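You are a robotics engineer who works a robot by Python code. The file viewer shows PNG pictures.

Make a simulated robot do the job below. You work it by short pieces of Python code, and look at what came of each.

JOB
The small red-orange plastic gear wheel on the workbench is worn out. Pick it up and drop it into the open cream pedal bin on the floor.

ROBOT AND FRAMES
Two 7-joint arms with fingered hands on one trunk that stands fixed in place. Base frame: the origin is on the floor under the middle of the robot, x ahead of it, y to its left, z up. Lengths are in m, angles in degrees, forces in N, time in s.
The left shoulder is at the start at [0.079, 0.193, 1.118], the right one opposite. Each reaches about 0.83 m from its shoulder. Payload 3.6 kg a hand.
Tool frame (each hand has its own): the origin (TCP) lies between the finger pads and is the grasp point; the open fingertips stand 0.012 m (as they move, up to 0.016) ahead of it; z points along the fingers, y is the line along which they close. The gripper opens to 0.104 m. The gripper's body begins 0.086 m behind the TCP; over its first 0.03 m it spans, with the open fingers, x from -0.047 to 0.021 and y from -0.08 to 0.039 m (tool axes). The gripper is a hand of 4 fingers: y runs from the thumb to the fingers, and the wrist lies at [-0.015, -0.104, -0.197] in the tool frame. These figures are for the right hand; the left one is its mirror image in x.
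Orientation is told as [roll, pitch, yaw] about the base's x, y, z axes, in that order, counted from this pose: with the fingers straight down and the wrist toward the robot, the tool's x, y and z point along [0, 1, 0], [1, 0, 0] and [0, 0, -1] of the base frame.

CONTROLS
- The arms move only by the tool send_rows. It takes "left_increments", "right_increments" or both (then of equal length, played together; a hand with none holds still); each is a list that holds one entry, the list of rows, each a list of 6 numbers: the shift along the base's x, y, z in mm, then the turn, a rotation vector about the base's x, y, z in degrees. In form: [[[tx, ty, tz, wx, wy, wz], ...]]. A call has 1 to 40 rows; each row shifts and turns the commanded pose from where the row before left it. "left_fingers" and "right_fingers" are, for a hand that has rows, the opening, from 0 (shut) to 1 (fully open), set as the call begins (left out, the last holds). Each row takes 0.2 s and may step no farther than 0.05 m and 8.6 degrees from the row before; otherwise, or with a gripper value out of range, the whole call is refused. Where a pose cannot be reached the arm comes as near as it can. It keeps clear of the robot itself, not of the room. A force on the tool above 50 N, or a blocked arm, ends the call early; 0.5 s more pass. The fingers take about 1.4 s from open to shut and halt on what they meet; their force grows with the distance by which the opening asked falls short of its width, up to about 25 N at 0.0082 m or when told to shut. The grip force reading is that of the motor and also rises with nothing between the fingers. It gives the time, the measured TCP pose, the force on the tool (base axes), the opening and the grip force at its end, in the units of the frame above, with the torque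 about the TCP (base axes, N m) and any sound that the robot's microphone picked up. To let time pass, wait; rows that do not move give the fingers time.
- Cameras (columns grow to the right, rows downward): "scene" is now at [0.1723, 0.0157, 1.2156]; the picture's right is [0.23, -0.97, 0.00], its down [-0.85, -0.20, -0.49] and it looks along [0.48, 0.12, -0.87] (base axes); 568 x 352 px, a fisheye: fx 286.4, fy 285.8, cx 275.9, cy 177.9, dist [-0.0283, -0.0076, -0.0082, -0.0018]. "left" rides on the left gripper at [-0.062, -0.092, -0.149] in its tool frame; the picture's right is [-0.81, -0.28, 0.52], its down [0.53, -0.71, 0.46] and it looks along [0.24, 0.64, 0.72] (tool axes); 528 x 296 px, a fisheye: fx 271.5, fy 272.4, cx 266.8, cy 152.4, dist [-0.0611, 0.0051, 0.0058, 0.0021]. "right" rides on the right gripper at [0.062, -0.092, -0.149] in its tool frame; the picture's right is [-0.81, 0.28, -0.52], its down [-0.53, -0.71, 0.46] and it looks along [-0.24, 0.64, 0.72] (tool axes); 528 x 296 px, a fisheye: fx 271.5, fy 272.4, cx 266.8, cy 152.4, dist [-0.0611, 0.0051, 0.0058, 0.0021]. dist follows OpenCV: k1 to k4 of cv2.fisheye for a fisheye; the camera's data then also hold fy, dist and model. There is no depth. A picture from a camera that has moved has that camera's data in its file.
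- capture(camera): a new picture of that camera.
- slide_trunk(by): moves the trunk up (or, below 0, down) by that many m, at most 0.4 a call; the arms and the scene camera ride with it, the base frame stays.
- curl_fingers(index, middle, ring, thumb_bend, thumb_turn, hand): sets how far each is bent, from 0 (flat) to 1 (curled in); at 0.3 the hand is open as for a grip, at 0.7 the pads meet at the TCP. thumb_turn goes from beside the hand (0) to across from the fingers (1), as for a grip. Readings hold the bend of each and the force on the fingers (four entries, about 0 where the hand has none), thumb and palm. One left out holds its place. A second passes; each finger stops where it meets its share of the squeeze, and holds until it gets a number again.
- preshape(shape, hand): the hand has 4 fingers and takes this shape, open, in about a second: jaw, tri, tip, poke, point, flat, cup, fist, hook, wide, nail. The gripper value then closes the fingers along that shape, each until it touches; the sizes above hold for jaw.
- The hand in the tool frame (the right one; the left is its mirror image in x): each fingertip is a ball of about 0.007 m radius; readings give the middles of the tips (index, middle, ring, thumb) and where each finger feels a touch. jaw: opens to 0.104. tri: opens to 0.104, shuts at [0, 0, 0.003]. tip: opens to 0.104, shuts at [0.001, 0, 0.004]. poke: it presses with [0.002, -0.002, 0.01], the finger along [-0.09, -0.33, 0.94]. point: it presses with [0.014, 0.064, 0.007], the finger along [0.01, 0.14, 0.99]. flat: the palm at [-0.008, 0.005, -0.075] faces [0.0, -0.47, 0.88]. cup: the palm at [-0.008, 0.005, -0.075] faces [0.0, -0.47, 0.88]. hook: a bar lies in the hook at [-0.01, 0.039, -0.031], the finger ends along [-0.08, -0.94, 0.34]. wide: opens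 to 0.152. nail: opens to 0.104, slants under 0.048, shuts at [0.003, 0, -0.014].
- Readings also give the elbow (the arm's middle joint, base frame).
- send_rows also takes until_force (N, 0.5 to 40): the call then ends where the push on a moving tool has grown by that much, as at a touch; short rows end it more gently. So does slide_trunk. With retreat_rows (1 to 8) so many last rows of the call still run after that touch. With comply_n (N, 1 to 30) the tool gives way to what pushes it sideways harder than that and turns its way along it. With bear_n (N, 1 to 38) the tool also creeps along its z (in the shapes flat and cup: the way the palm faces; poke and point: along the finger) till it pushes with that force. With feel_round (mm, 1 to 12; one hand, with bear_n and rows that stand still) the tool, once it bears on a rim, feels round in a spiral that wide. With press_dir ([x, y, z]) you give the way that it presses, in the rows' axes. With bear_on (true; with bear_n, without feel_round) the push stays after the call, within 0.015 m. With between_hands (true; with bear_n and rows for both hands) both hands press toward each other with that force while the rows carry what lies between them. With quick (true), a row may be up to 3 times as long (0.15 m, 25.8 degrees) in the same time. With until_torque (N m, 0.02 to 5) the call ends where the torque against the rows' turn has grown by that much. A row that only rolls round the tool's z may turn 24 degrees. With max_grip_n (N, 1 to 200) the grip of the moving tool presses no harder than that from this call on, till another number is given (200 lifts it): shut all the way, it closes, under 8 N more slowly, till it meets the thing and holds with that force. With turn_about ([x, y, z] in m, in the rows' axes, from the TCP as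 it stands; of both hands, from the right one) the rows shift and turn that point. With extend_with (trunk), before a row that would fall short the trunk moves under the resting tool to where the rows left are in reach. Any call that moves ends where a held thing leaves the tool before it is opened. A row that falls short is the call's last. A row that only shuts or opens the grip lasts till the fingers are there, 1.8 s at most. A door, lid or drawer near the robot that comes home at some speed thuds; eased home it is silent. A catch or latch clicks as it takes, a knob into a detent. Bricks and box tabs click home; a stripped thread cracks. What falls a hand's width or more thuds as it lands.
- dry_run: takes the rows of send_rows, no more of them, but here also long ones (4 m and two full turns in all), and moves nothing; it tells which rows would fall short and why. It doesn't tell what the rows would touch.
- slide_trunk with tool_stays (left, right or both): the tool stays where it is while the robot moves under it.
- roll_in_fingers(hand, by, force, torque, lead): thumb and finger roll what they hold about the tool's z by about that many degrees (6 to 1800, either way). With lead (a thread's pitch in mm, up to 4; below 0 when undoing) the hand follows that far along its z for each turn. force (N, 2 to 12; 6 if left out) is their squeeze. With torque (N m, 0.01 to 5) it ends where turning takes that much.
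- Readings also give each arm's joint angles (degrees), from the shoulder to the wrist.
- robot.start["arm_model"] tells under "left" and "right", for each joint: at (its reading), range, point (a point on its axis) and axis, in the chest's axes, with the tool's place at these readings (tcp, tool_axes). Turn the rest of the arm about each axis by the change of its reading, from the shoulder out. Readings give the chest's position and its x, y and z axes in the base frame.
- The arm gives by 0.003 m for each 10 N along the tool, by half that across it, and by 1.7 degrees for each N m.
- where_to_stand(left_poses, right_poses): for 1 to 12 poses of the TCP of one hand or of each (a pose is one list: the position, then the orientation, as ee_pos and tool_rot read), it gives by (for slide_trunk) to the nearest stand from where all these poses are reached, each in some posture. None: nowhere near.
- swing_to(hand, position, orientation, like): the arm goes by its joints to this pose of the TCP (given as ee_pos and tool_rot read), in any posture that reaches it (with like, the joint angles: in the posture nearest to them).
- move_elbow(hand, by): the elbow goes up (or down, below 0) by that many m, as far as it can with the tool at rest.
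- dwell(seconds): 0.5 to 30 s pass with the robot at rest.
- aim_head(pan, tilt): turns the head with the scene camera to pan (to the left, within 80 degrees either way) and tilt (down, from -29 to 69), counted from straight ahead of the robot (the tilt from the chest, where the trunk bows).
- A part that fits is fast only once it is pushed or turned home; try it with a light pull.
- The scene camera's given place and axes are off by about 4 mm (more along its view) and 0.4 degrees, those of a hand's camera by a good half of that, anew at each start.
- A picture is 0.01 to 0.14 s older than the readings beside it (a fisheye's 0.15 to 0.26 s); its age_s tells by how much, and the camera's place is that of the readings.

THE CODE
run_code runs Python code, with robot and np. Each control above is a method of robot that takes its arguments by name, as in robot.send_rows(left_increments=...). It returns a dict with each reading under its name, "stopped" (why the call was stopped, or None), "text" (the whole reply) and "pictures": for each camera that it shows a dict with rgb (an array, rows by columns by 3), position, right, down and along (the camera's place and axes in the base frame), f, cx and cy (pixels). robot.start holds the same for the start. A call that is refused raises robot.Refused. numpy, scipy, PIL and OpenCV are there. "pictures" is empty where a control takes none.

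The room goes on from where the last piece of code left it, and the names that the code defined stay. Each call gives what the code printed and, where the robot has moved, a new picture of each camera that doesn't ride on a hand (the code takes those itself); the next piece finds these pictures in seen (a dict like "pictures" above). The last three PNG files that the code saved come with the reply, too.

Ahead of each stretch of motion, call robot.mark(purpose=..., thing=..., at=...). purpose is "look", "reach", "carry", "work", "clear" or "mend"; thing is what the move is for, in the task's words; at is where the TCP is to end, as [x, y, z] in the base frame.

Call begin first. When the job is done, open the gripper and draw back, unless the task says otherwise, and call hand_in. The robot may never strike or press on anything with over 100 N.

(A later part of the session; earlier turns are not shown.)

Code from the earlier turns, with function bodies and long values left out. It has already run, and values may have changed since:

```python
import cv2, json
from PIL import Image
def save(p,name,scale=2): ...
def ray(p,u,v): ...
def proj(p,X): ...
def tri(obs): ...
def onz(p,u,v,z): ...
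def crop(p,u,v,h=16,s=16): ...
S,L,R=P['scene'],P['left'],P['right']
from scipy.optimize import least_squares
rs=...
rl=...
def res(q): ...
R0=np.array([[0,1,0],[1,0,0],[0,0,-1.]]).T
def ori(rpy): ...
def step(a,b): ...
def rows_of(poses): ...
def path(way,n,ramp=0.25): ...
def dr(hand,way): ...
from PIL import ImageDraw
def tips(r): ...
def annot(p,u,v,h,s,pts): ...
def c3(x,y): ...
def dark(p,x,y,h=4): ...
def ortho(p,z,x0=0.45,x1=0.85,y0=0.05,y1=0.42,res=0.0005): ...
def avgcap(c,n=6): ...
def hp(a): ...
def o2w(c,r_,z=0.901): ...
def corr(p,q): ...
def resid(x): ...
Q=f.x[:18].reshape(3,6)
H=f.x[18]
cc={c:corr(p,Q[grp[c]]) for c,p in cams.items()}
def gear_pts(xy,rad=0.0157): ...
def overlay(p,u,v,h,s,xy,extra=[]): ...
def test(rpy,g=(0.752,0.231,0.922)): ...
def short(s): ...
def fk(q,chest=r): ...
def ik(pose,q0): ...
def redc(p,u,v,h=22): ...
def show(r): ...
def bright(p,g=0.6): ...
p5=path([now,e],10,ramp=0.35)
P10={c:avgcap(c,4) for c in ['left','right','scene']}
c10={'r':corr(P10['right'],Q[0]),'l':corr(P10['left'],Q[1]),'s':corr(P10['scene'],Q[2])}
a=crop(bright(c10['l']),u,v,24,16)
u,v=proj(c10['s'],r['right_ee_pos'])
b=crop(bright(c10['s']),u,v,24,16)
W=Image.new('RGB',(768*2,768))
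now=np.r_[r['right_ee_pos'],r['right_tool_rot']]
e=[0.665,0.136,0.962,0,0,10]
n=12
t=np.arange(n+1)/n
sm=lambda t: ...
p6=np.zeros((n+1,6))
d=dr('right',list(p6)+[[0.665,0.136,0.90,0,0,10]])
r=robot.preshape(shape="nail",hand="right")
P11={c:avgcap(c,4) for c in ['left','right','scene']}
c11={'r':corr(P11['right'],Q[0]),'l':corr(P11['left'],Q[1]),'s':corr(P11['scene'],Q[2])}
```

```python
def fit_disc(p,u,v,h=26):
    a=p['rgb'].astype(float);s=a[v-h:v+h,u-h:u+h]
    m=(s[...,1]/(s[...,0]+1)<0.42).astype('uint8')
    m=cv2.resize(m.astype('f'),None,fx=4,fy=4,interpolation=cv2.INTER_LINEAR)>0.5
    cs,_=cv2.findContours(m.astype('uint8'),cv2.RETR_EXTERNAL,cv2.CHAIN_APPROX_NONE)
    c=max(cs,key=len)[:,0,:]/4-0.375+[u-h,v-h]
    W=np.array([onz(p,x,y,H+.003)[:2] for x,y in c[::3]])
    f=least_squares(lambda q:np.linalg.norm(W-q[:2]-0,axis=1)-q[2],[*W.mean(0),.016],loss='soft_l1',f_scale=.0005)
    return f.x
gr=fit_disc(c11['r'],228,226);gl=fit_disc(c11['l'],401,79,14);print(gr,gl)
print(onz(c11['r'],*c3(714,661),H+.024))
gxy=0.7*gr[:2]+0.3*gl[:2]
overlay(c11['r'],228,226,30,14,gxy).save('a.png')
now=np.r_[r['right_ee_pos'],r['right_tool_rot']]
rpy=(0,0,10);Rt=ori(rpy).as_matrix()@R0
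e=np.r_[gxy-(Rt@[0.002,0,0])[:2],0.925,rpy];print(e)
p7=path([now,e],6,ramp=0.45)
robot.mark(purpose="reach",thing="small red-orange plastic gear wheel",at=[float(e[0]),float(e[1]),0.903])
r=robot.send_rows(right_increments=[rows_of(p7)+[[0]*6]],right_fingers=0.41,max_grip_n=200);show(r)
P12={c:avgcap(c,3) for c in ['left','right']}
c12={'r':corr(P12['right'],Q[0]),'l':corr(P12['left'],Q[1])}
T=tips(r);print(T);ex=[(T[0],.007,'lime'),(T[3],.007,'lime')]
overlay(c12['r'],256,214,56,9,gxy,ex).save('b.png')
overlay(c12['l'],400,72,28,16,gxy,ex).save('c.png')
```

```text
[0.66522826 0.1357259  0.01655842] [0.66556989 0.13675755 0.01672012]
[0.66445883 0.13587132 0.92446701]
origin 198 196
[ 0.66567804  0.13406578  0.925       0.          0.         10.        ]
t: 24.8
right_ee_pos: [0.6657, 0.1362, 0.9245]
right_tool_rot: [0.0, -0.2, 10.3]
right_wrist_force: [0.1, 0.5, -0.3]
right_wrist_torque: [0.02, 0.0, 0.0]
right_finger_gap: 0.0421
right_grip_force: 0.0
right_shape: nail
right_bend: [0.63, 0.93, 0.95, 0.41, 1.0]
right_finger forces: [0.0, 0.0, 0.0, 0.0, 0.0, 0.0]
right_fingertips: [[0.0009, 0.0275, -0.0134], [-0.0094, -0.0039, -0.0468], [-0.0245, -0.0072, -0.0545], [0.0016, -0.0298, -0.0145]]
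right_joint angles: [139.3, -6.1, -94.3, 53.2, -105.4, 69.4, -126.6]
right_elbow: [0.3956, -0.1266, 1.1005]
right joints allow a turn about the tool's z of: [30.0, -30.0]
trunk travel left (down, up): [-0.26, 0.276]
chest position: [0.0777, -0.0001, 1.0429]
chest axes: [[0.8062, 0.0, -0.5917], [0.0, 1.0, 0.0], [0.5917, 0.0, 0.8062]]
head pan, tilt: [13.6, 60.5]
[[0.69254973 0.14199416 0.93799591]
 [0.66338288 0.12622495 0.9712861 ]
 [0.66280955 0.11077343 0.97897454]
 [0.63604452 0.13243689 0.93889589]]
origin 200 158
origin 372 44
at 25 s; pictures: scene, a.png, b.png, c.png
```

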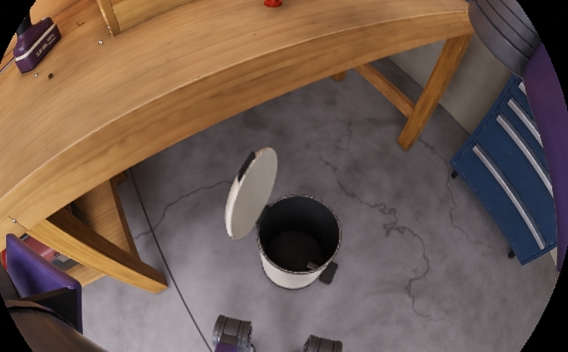

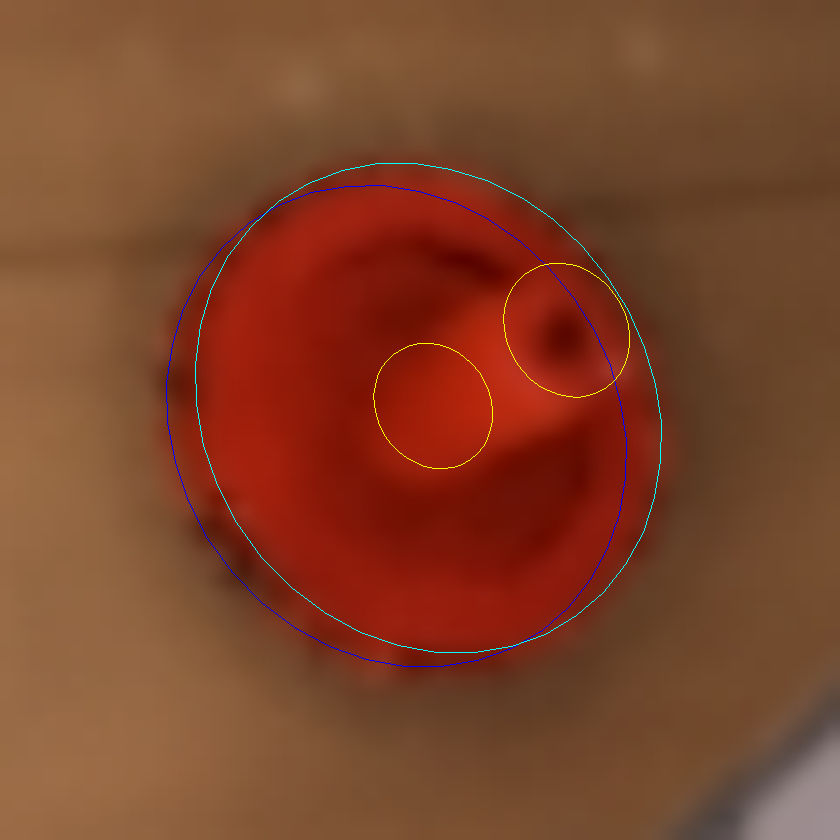

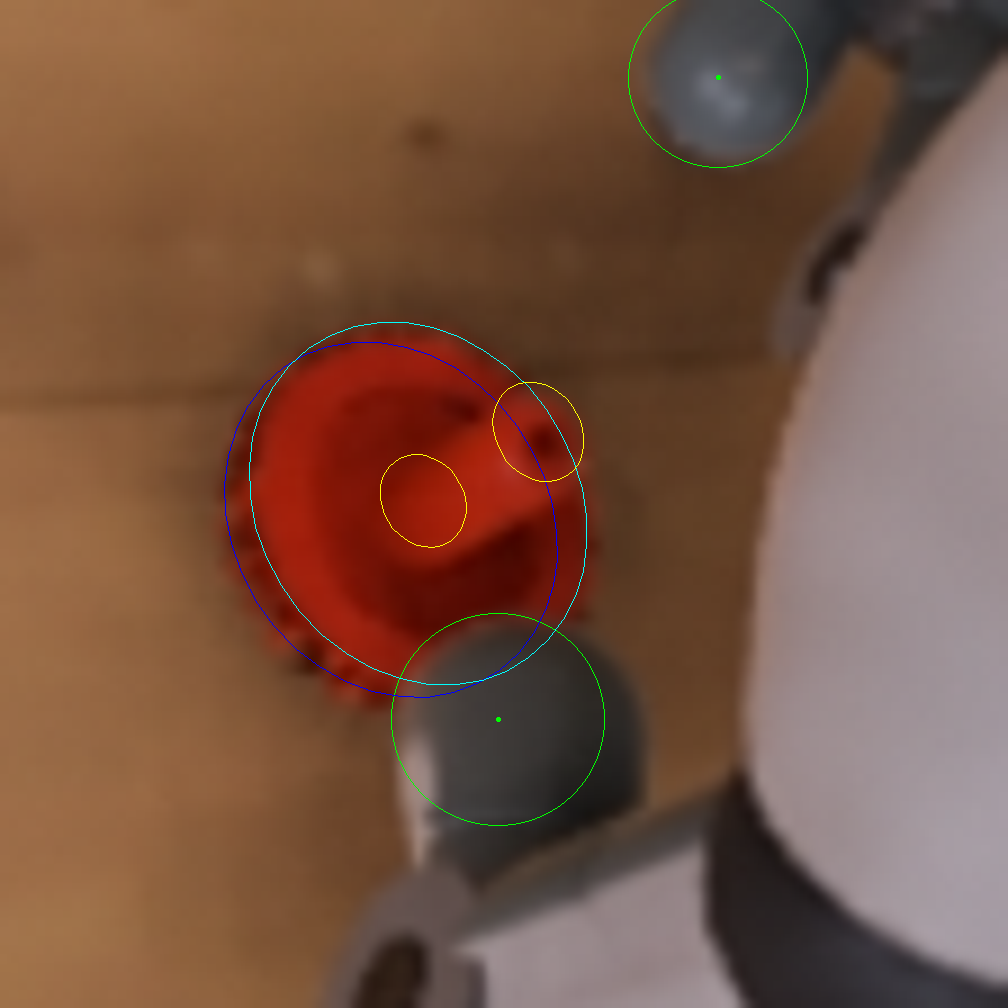

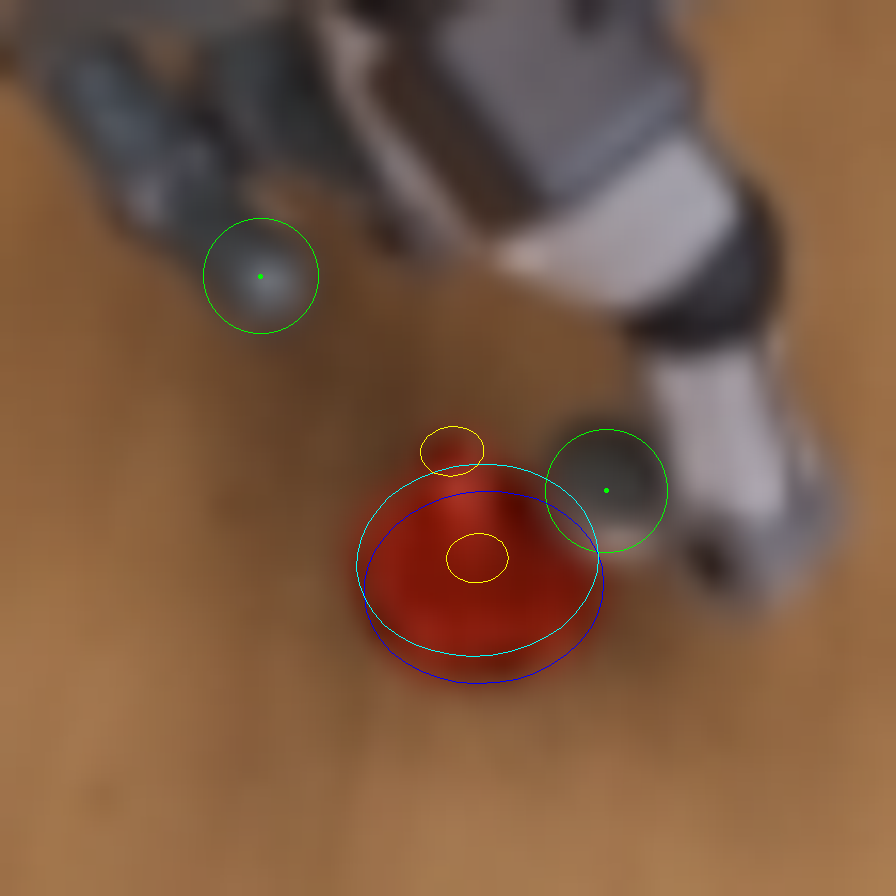

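```python
now=np.r_[r['right_ee_pos'],r['right_tool_rot']];Rn=ori(now[3:]).as_matrix()@R0
for a,b in [((790,352),(432,268)),((828,275),(395,238))]:
    X,e_=tri([(c12['r'],200+a[0]/9-.5,158+a[1]/9-.5),(c12['l'],372+b[0]/16-.5,44+b[1]/16-.5)]);print(X,e_,Rn.T@(X-now[:3]))
print(fit_disc(c12['l'],401,79,14))
hub=now[:3]+Rn@[0.0012,-0.001,-0.031]
annot(bright(c12['r']),285,185,36,14,[(hub,.004,'yellow'),(T[1],.007,'lime')]).save('a.png')
annot(bright(c12['l']),398,58,20,24,[(hub,.004,'yellow'),(T[1],.007,'lime')]).save('b.png')
```

```text
[0.66586627 0.13160909 0.95150154] [array([-0.  , -0.87]), array([0.3 , 0.08])] [-0.00454666 -0.00056301 -0.02700367]
[0.67661494 0.1300226  0.9475804 ] [array([ 0.15, -0.49]), array([0.18, 0.09])] [-0.00802946  0.00971502 -0.02304663]
[0.66586121 0.13613071 0.01668371]
origin 249 149
origin 378 38
at 25 s; pictures: a.png, b.png
```

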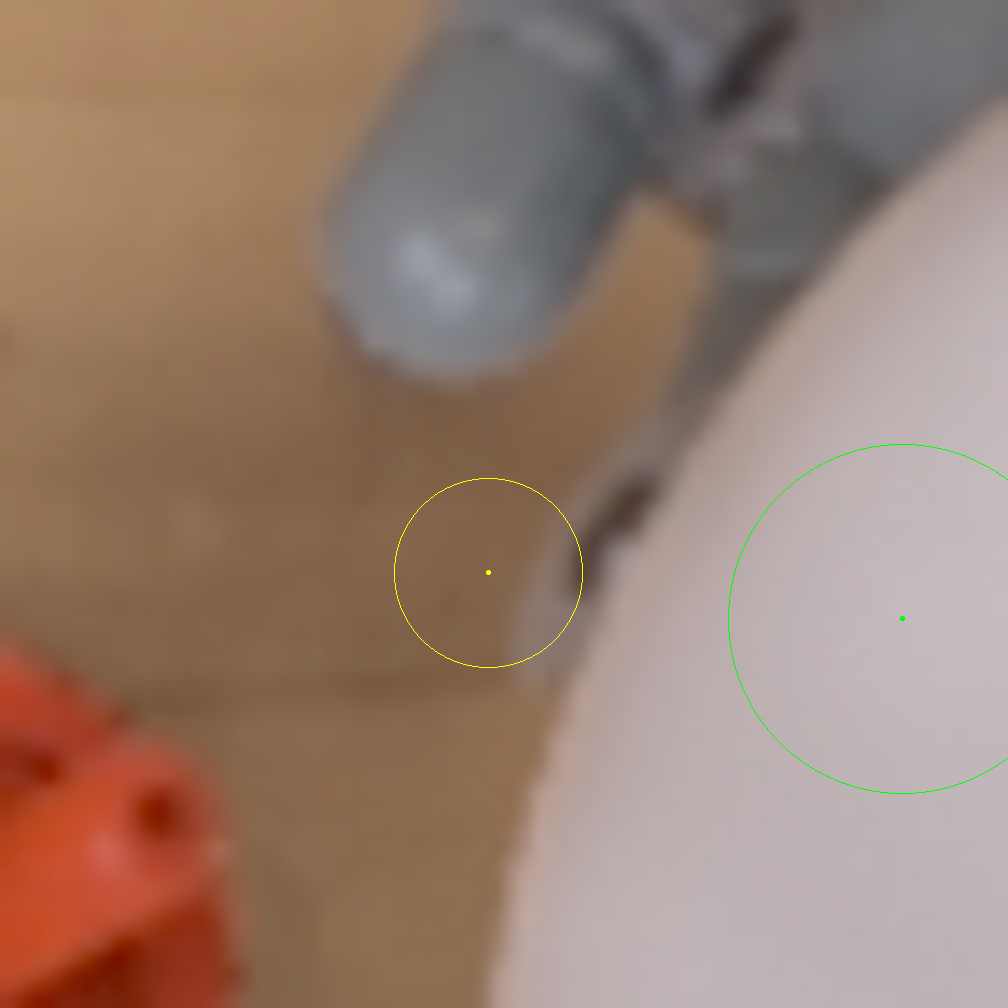

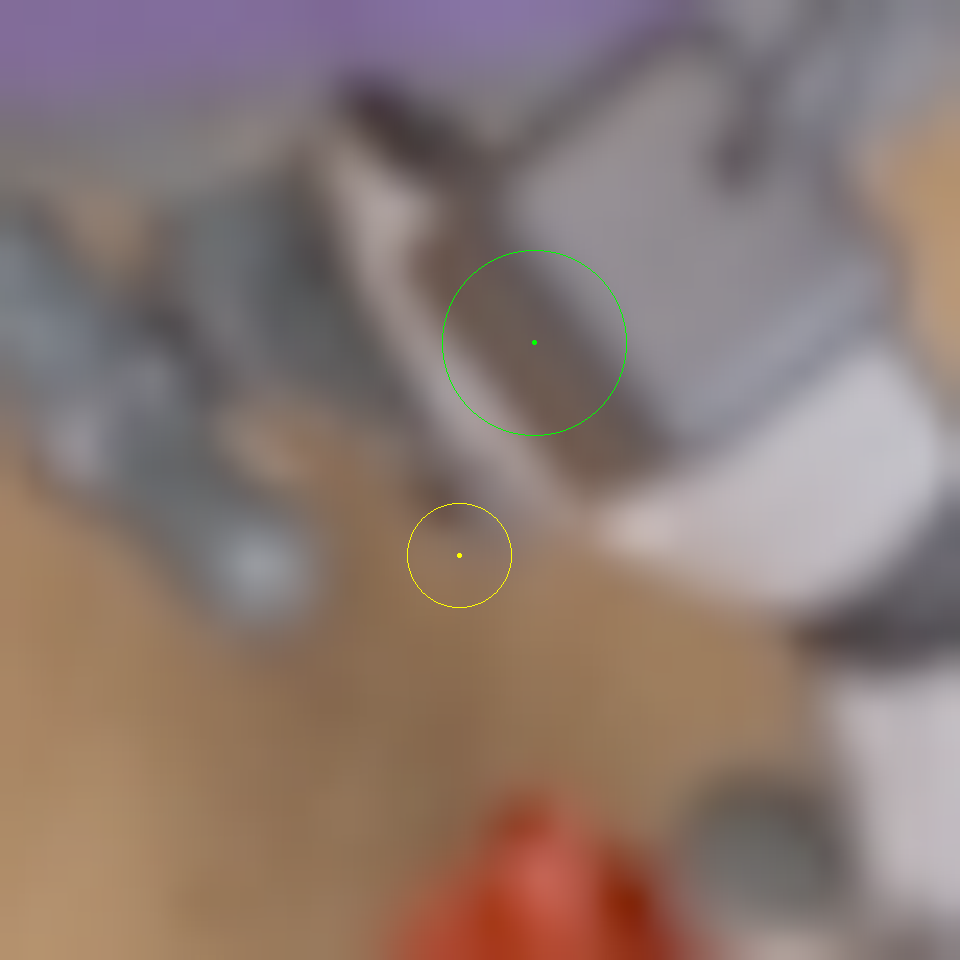

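```python
rpy=(4,0,10);Rt=ori(rpy).as_matrix()@R0
gxy=np.array([0.6651,0.1360])
e=np.r_[np.r_[gxy,0.9115]-Rt@[0.0017,-0.001,-0.014],rpy];print(e)
p8=path([now,e],5,ramp=0.45)
robot.mark(purpose="reach",thing="small red-orange plastic gear wheel",at=[float(e[0]),float(e[1]),0.8935])
r=robot.send_rows(right_increments=[rows_of(p8)])
print(r['stopped'],r['right_ee_pos'],r['right_finger forces'],r['right_wrist_force'])
r=robot.send_rows(right_increments=[[[0]*6]*6],bear_n=3);show(r)
P13={c:avgcap(c,3) for c in ['left','right']}
c13={'r':corr(P13['right'],Q[0]),'l':corr(P13['left'],Q[1])}
T=tips(r);print(T);ex=[(T[0],.007,'lime'),(T[3],.007,'lime')]
overlay(c13['r'],272,204,56,9,gxy,ex).save('b.png')
overlay(c13['l'],400,76,28,16,gxy,ex).save('c.png')
```

```text
[ 0.66620971  0.13546531  0.89741552  4.          0.         10.        ]
None [0.6661, 0.1326, 0.8978] [0.1, 0.1, 0.1, 0.0, 0.0, 0.0] [0.4, 1.0, -0.4]
t: 27.6
right_ee_pos: [0.6658, 0.1331, 0.8931]
right_tool_rot: [3.8, -0.2, 9.9]
right_wrist_force: [-0.7, -0.6, 3.9]
right_mean force: [-0.03, 0.03, 0.27]
right_wrist_torque: [0.02, -0.01, 0.01]
right_finger_gap: 0.0433
right_grip_force: 0.0
right_shape: nail
right_bend: [0.63, 0.93, 0.95, 0.41, 1.0]
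right_finger forces: [2.1, 0.0, 0.1, 0.1, 1.4, 0.0]
right_fingertips: [[0.0009, 0.0275, -0.0134], [-0.0094, -0.0039, -0.0468], [-0.0245, -0.0072, -0.0545], [0.0016, -0.0298, -0.0145]]
right_touch: [[0.0051, 0.0249, -0.006], -, -, [-0.0028, -0.0234, -0.007]]
right_joint angles: [135.9, -2.6, -95.1, 58.3, -107.4, 65.3, -121.9]
right_elbow: [0.3995, -0.1482, 1.0824]
right joints allow a turn about the tool's z of: [30.0, -30.0]
trunk travel left (down, up): [-0.26, 0.276]
chest position: [0.0777, -0.0007, 1.0436]
chest axes: [[0.8062, 0.0, -0.5917], [0.0, 1.0, 0.0], [0.5917, 0.0, 0.8062]]
head pan, tilt: [13.6, 60.5]
[[0.69284245 0.13782976 0.9066261 ]
 [0.6639455  0.12010673 0.93916024]
 [0.66334984 0.1041902  0.94583102]
 [0.63628454 0.12859385 0.90757005]]
origin 216 148
origin 372 48
at 28 s; pictures: scene, b.png, c.png
```

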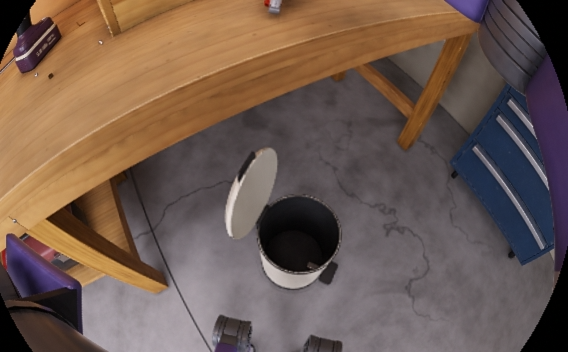

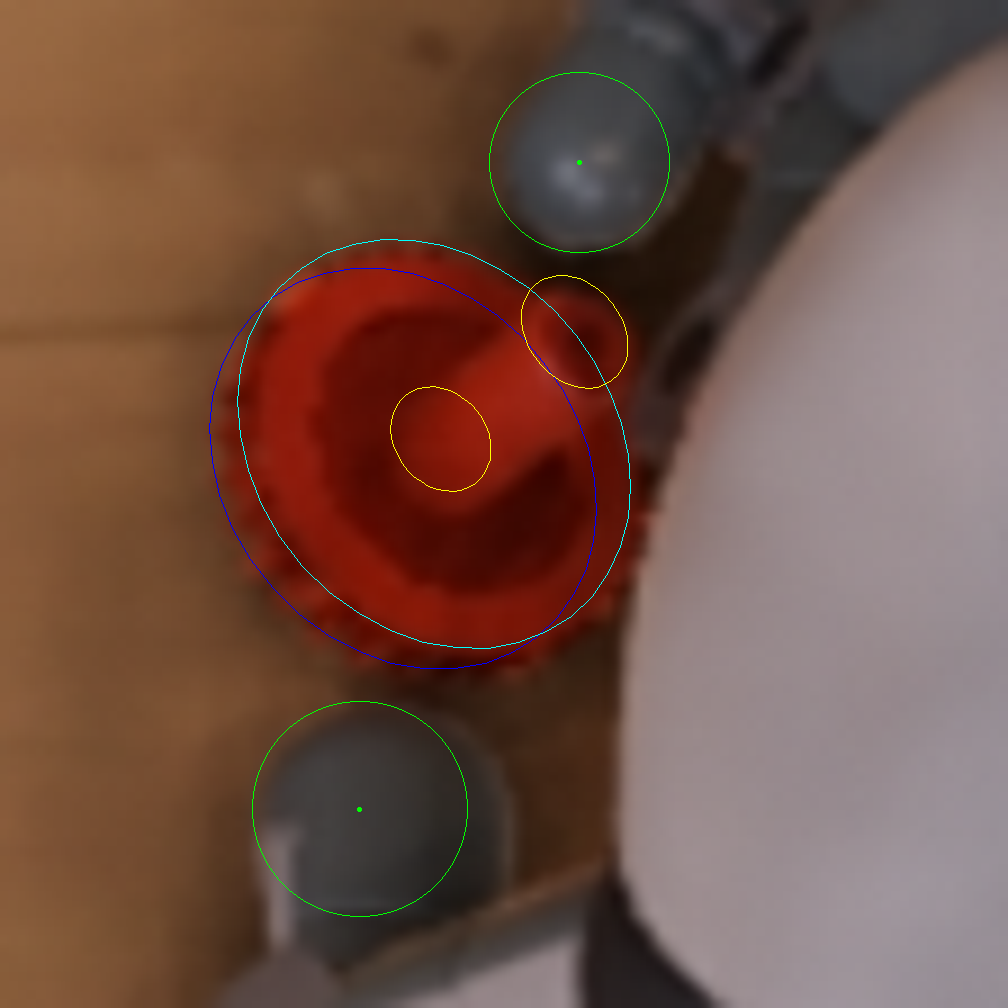

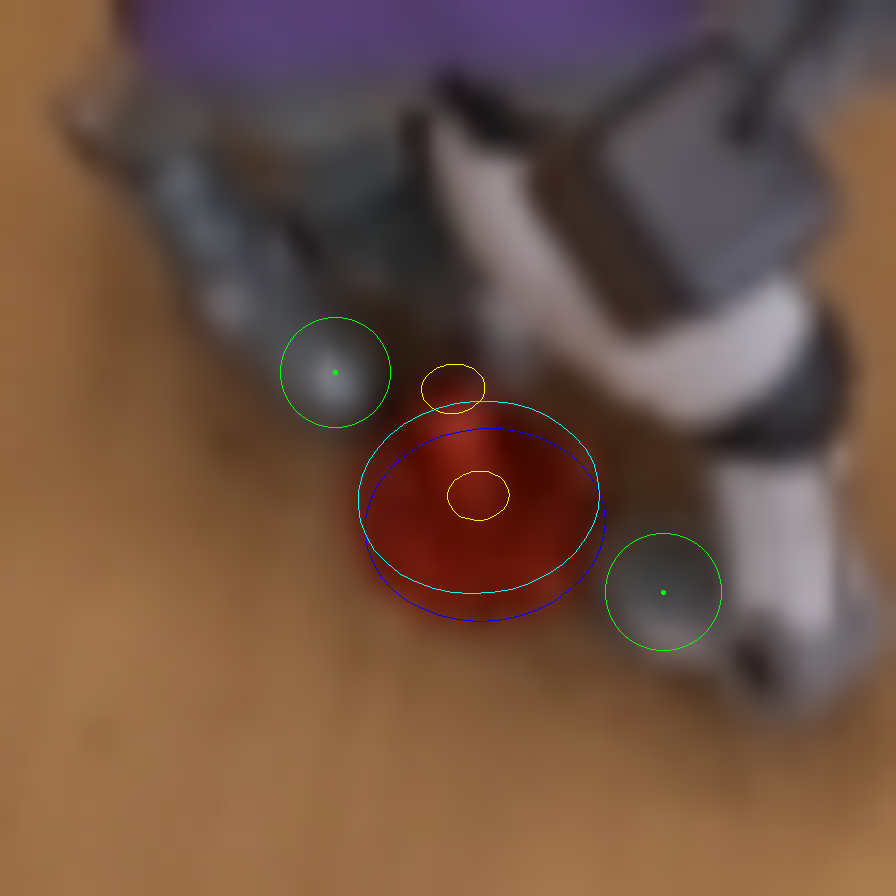

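```python
r=robot.send_rows(right_increments=[[[-0.5,1.6,0,0,0,0]]+[[0]*6]*7],right_fingers=0.0,max_grip_n=5,bear_n=3);show(r)
P14={c:avgcap(c,3) for c in ['left','right']}
c14={'r':corr(P14['right'],Q[0]),'l':corr(P14['left'],Q[1])}
T=tips(r);print(T);ex=[(T[0],.007,'lime'),(T[3],.007,'lime')]
annot(bright(c14['r'],.8),272,204,56,9,ex).save('b.png')
annot(bright(c14['l'],.8),400,76,28,16,ex).save('c.png')
```

```text
t: 29.4
right_ee_pos: [0.6642, 0.1339, 0.8925]
right_tool_rot: [3.8, -0.1, 9.9]
right_wrist_force: [0.0, -0.8, 3.5]
right_mean force: [0.06, -0.33, 3.05]
right_wrist_torque: [0.02, -0.02, -0.01]
right_finger_gap: 0.0264
right_grip_force: 4.9
right_shape: nail
right_bend: [0.71, 0.98, 1.0, 0.5, 1.0]
right_finger forces: [7.4, 0.1, 0.1, 0.0, 6.9, 0.0]
right_fingertips: [[0.0024, 0.02, -0.0136], [-0.0096, -0.0038, -0.0538], [-0.0255, -0.0067, -0.0616], [0.0022, -0.0227, -0.0151]]
right_touch: [[0.0028, 0.0143, -0.0111], -, -, [0.0035, -0.0166, -0.0103]]
right_joint angles: [135.9, -2.9, -95.1, 58.0, -107.4, 65.3, -121.8]
right_elbow: [0.4001, -0.1482, 1.082]
right joints allow a turn about the tool's z of: [30.0, -30.0]
trunk travel left (down, up): [-0.26, 0.276]
chest position: [0.0776, -0.0008, 1.0436]
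chest axes: [[0.8062, 0.0001, -0.5916], [0.0, 1.0, 0.0001], [0.5916, -0.0001, 0.8062]]
head pan, tilt: [13.6, 60.5]
[[0.68362179 0.13880562 0.90626404]
 [0.6626253  0.12028205 0.94553878]
 [0.66257345 0.1036434  0.9522628 ]
 [0.64160654 0.13116929 0.90767296]]
origin 216 148
origin 372 48
at 29 s; pictures: scene, b.png, c.png
```

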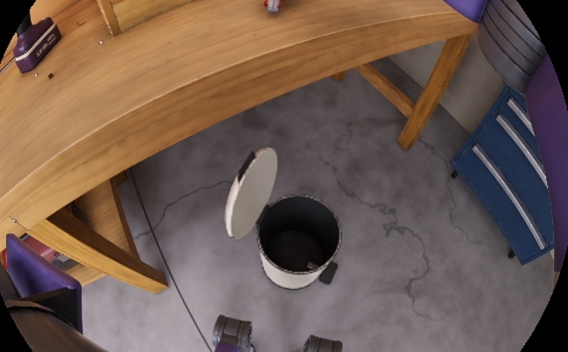

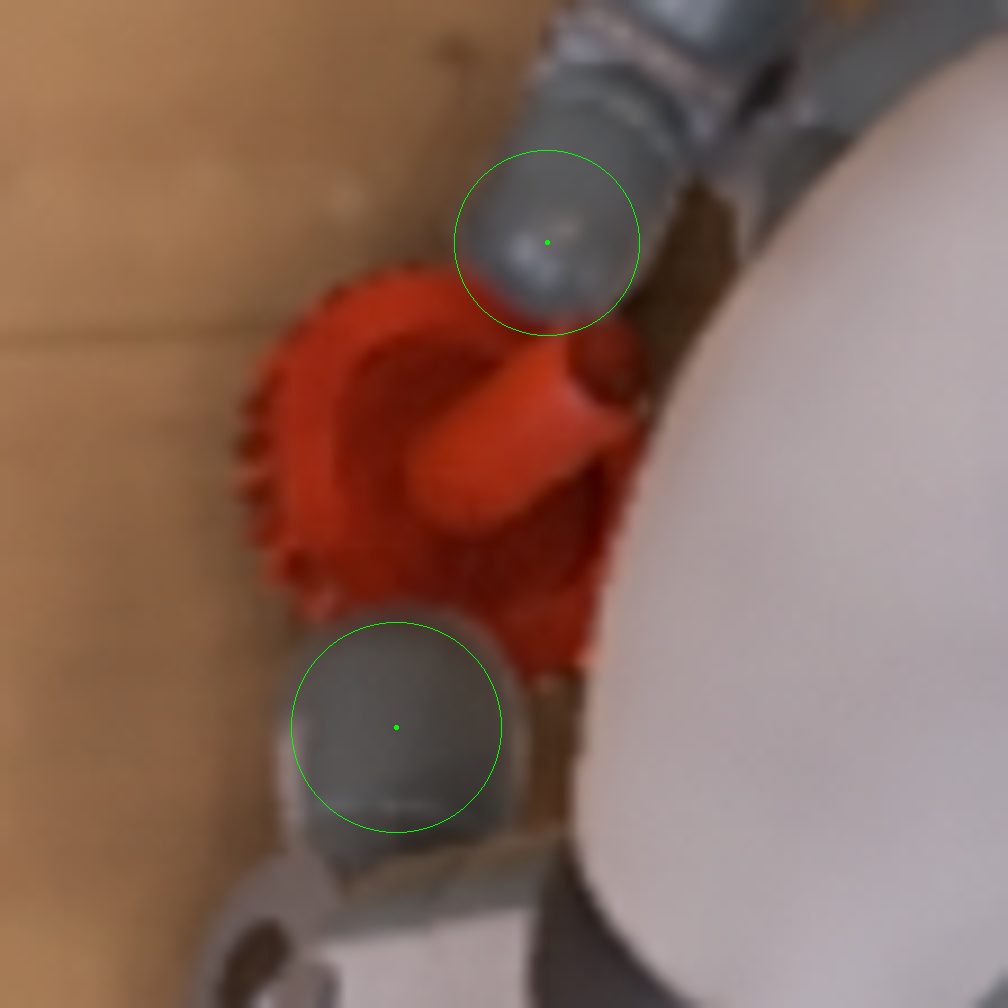

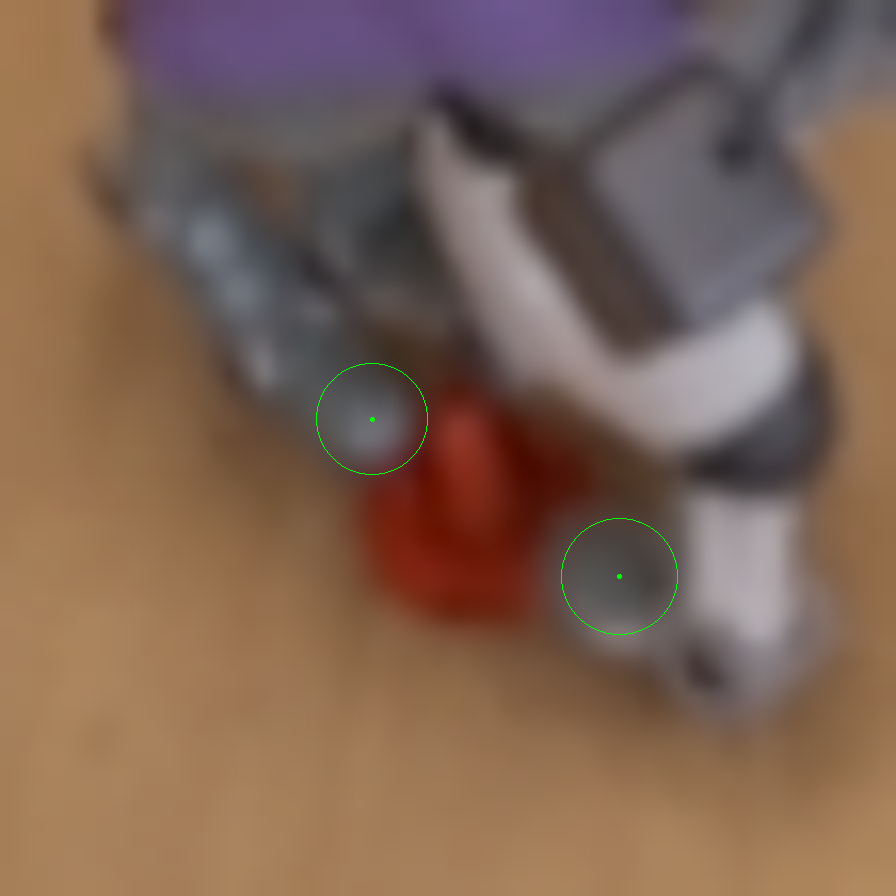

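```python
robot.mark(purpose="carry",thing="small red-orange plastic gear wheel",at=[0.457,0.004,0.385])
r=robot.send_rows(right_increments=[[[0,0,8,0,0,0]]*5]);show(r)
P15={c:avgcap(c,2) for c in ['left','right','scene']}
c15={'r':corr(P15['right'],Q[0]),'l':corr(P15['left'],Q[1]),'s':corr(P15['scene'],Q[2])}
T=tips(r);ex=[(T[0],.007,'lime'),(T[3],.007,'lime')]
annot(bright(c15['r'],.8),272,204,56,9,ex).save('b.png')
# bin rim again with the corrected cameras
def res2(q):
    m={id(S):cc['s0'],id(R):cc['r0'],id(L):cc['l0']}
    return [np.linalg.norm(onz(m[id(p)],u,v,q[2])[:2]-q[:2])-q[3] for p,u,v in rs+rr_+rl]
rr_=[(R,32+(x-768)/6-.5,164+y/6-.5) for x,y in [(1200,255),(1310,285),(1395,375),(1433,490),(1410,600),(1340,675),(1250,692),(1140,655),(1060,570),(1025,460)]]
BIN=least_squares(res2,[0.46,0,0.35,0.1]).x;print(BIN)
im=Image.fromarray(P15['scene']['rgb']).resize((568*3,352*3),Image.LANCZOS);d=ImageDraw.Draw(im)
d.line([tuple(proj(c15['s'],[BIN[0]+BIN[3]*np.cos(a),BIN[1]+BIN[3]*np.sin(a),BIN[2]])*3+1) for a in np.linspace(0,6.29,50)],fill='lime');im.save('a.png')
```

```text
t: 30.9
right_ee_pos: [0.6647, 0.1356, 0.9322]
right_tool_rot: [3.8, -0.1, 9.9]
right_wrist_force: [0.2, 0.7, -0.8]
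right_wrist_torque: [0.03, 0.03, 0.01]
right_finger_gap: 0.0255
right_grip_force: 4.9
right_shape: nail
right_bend: [0.71, 1.0, 1.0, 0.5, 1.0]
right_finger forces: [4.9, 0.1, 0.0, 0.0, 5.3, 0.1]
right_fingertips: [[0.0031, 0.0203, -0.0124], [-0.0088, -0.0033, -0.0562], [-0.0252, -0.0054, -0.0643], [0.0022, -0.0227, -0.0151]]
right_touch: [[0.0019, 0.0142, -0.0101], -, -, [0.0027, -0.017, -0.0093]]
right_joint angles: [139.2, -3.9, -92.7, 55.2, -104.5, 68.3, -125.1]
right_elbow: [0.3958, -0.1423, 1.0974]
right joints allow a turn about the tool's z of: [30.0, -30.0]
trunk travel left (down, up): [-0.259, 0.277]
chest position: [0.0779, -0.0007, 1.0435]
chest axes: [[0.806, 0.0, -0.5919], [0.0, 1.0, 0.0], [0.5919, 0.0, 0.806]]
head pan, tilt: [13.6, 60.5]
origin 216 148
[0.4633271  0.01028095 0.34437702 0.11960707]
at 31 s; pictures: scene, b.png, a.png
```

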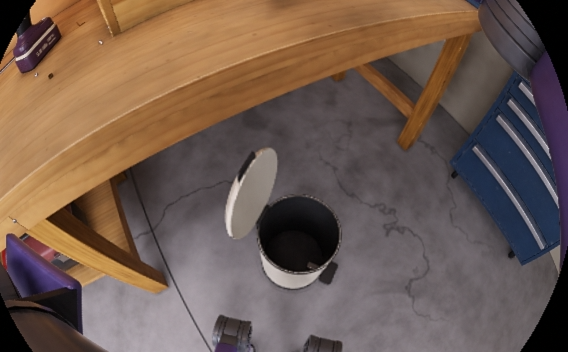

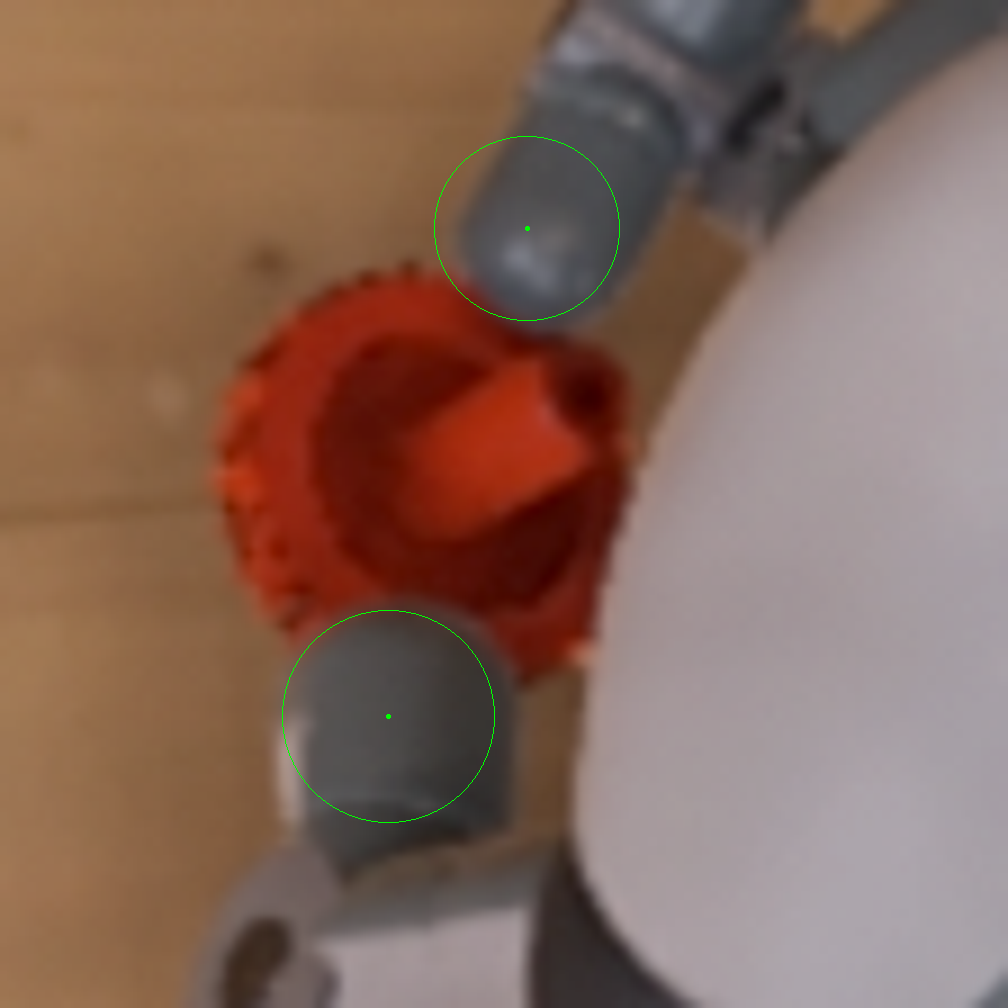

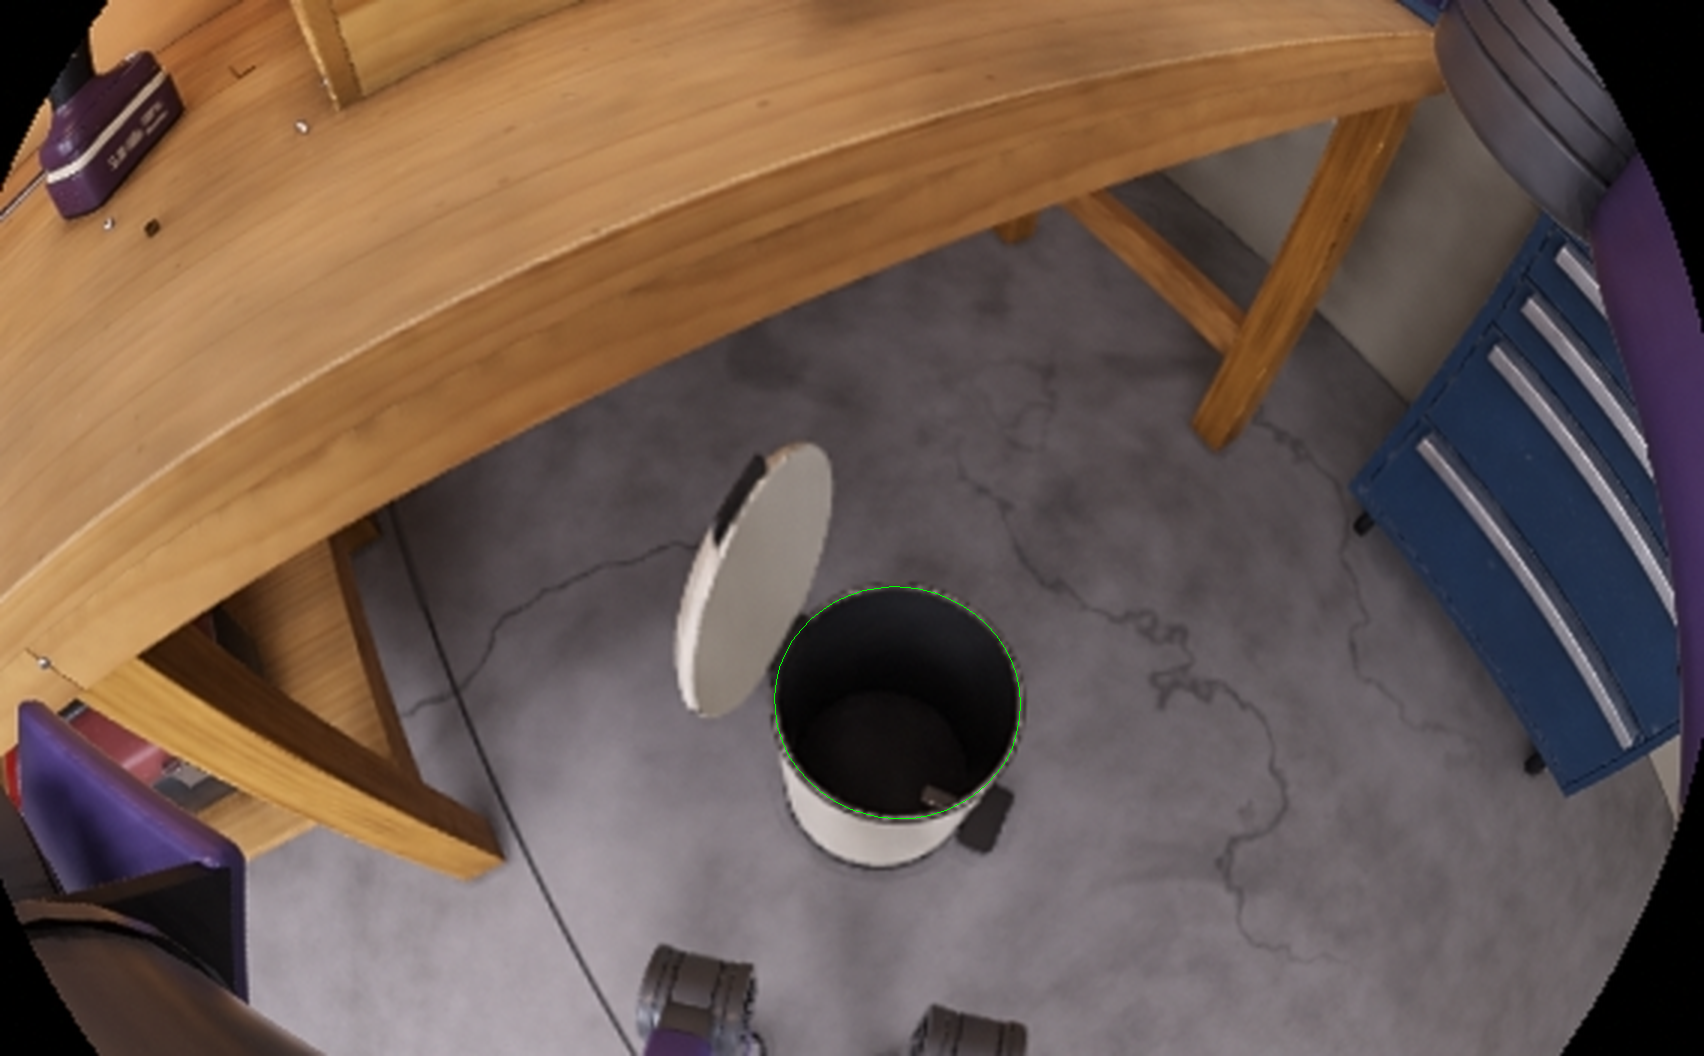

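```python
now=np.r_[r['right_ee_pos'],r['right_tool_rot']]
def carry(fy,zend=0.375):
    fy=np.array(fy,float)
    return path([now,[0.57,0.065,0.95,*(0.6*now[3:]+0.4*fy)],[0.47,-0.012,0.925,*(0.2*now[3:]+0.8*fy)],[0.436,-0.032,0.83,*fy],[0.436,-0.028,0.68,*fy],[0.448,-0.012,0.52,*fy],[0.461,0.005,zend,*fy]],30,ramp=0.2)
for fy in [(0,0,0),(0,0,-8),(-4,0,0),(0,4,0)]:
    p9=carry(fy);print(fy,np.linalg.norm(np.array(rows_of(p9))[:,:3],axis=1).max(),dr('right',list(p9)))
p9=carry((0,0,0))
for ps in p9: print(ps.round(3),'edge dist',round((0.607-ps[0]-ps[1])*.707,3))
print(onz(c15['s'],450,163,0.08),onz(c15['s'],521,265,0.08))
```

```text
(0, 0, 0) 34.121693844471544 every row is in reach
(0, 0, -8) 34.121693844471544 every row is in reach
(-4, 0, 0) 34.121693844471544 every row is in reach
(0, 4, 0) 34.121693844471544 every row is in reach
[ 0.665  0.136  0.932  3.8   -0.1    9.9  ] edge dist -0.137
[ 0.662  0.133  0.933  3.748 -0.099  9.763] edge dist -0.133
[ 0.652  0.127  0.935  3.594 -0.095  9.363] edge dist -0.121
[ 0.637  0.116  0.939  3.349 -0.088  8.726] edge dist -0.103
[ 0.618  0.101  0.943  3.031 -0.08   7.896] edge dist -0.079
[ 0.595  0.084  0.947  2.66  -0.07   6.931] edge dist -0.051
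[ 0.569  0.064  0.95   2.264 -0.06   5.897] edge dist -0.018
[ 0.542  0.043  0.951  1.866 -0.049  4.863] edge dist 0.015
[ 0.516  0.023  0.949  1.48  -0.039  3.855] edge dist 0.049
[ 0.491  0.004  0.941  1.112 -0.029  2.898] edge dist 0.079
[ 0.471 -0.011  0.926  0.773 -0.02   2.014] edge dist 0.104
[ 0.455 -0.022  0.902  0.472 -0.012  1.23 ] edge dist 0.123
[ 0.444 -0.028  0.873  0.223 -0.006  0.58 ] edge dist 0.135
[ 0.437 -0.031  0.84   0.04  -0.001  0.105] edge dist 0.142
[ 0.434 -0.033  0.807 -0.063  0.002 -0.165] edge dist 0.146
[ 0.432 -0.033  0.775 -0.096  0.003 -0.251] edge dist 0.147
[ 0.432 -0.032  0.744 -0.082  0.002 -0.214] edge dist 0.146
[ 0.434 -0.03   0.713 -0.043  0.001 -0.112] edge dist 0.144
[ 0.436 -0.028  0.682 -0.002  0.    -0.006] edge dist 0.141
[ 0.438 -0.026  0.651  0.022 -0.001  0.057] edge dist 0.137
[ 0.44  -0.023  0.62   0.029 -0.001  0.075] edge dist 0.134
[ 0.443 -0.019  0.588  0.024 -0.001  0.063] edge dist 0.13
[ 0.445 -0.016  0.557  0.013 -0.     0.034] edge dist 0.126
[ 0.448 -0.013  0.526  0.002 -0.     0.004] edge dist 0.122
[ 0.45  -0.009  0.494 -0.006  0.    -0.014] edge dist 0.117
[ 0.453 -0.005  0.463 -0.008  0.    -0.021] edge dist 0.113
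[ 0.455 -0.002  0.435 -0.007  0.    -0.019] edge dist 0.109
[ 0.458  0.001  0.41  -0.005  0.    -0.012] edge dist 0.105
[ 0.46   0.003  0.391 -0.002  0.    -0.006] edge dist 0.102
[ 0.461  0.005  0.379 -0.001  0.    -0.002] edge dist 0.1
[ 0.461  0.005  0.375  0.     0.    -0.   ] edge dist 0.1
[ 1.06511158 -0.68741098  0.08      ] [ 0.56903662 -1.17893792  0.08      ]
at 31 s; pictures: scene
```

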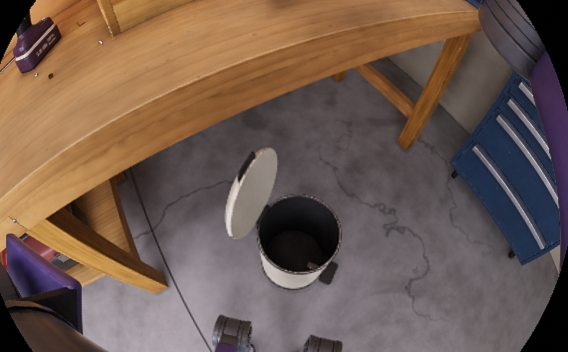

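```python
robot.mark(purpose="carry",thing="small red-orange plastic gear wheel",at=[0.461,0.005,0.375])
r=robot.send_rows(right_increments=[rows_of(p9)]);show(r)
P16={c:avgcap(c,2) for c in ['right','scene']}
save(P16['right'],'a.png',3);save(P16['scene'],'b.png',3)
```

```text
t: 37.3
right_ee_pos: [0.4611, 0.0055, 0.3734]
right_tool_rot: [0.0, 0.3, -0.4]
right_wrist_force: [0.1, -0.1, 0.2]
right_wrist_torque: [-0.01, 0.0, 0.04]
right_finger_gap: 0.0258
right_grip_force: 5.4
right_shape: nail
right_bend: [0.72, 1.0, 1.0, 0.5, 1.0]
right_finger forces: [5.9, 0.0, 0.0, 0.0, 5.8, 0.0]
right_fingertips: [[0.0027, 0.019, -0.0137], [-0.0088, -0.0033, -0.0562], [-0.0252, -0.0054, -0.0643], [0.0022, -0.0227, -0.0151]]
right_touch: [[0.0016, 0.0152, -0.0084], -, -, [0.0031, -0.0174, -0.0079]]
right_joint angles: [87.8, -4.0, -142.8, 54.4, -163.1, 46.2, -47.4]
right_elbow: [0.321, -0.1521, 0.8185]
right joints allow a turn about the tool's z of: [40.0, 0.0]
trunk travel left (down, up): [-0.259, 0.277]
chest position: [0.0779, -0.0007, 1.0435]
chest axes: [[0.806, 0.0, -0.5919], [0.0, 1.0, 0.0], [0.5919, 0.0, 0.806]]
head pan, tilt: [13.6, 60.5]
at 37 s; pictures: scene, a.png, b.png
```

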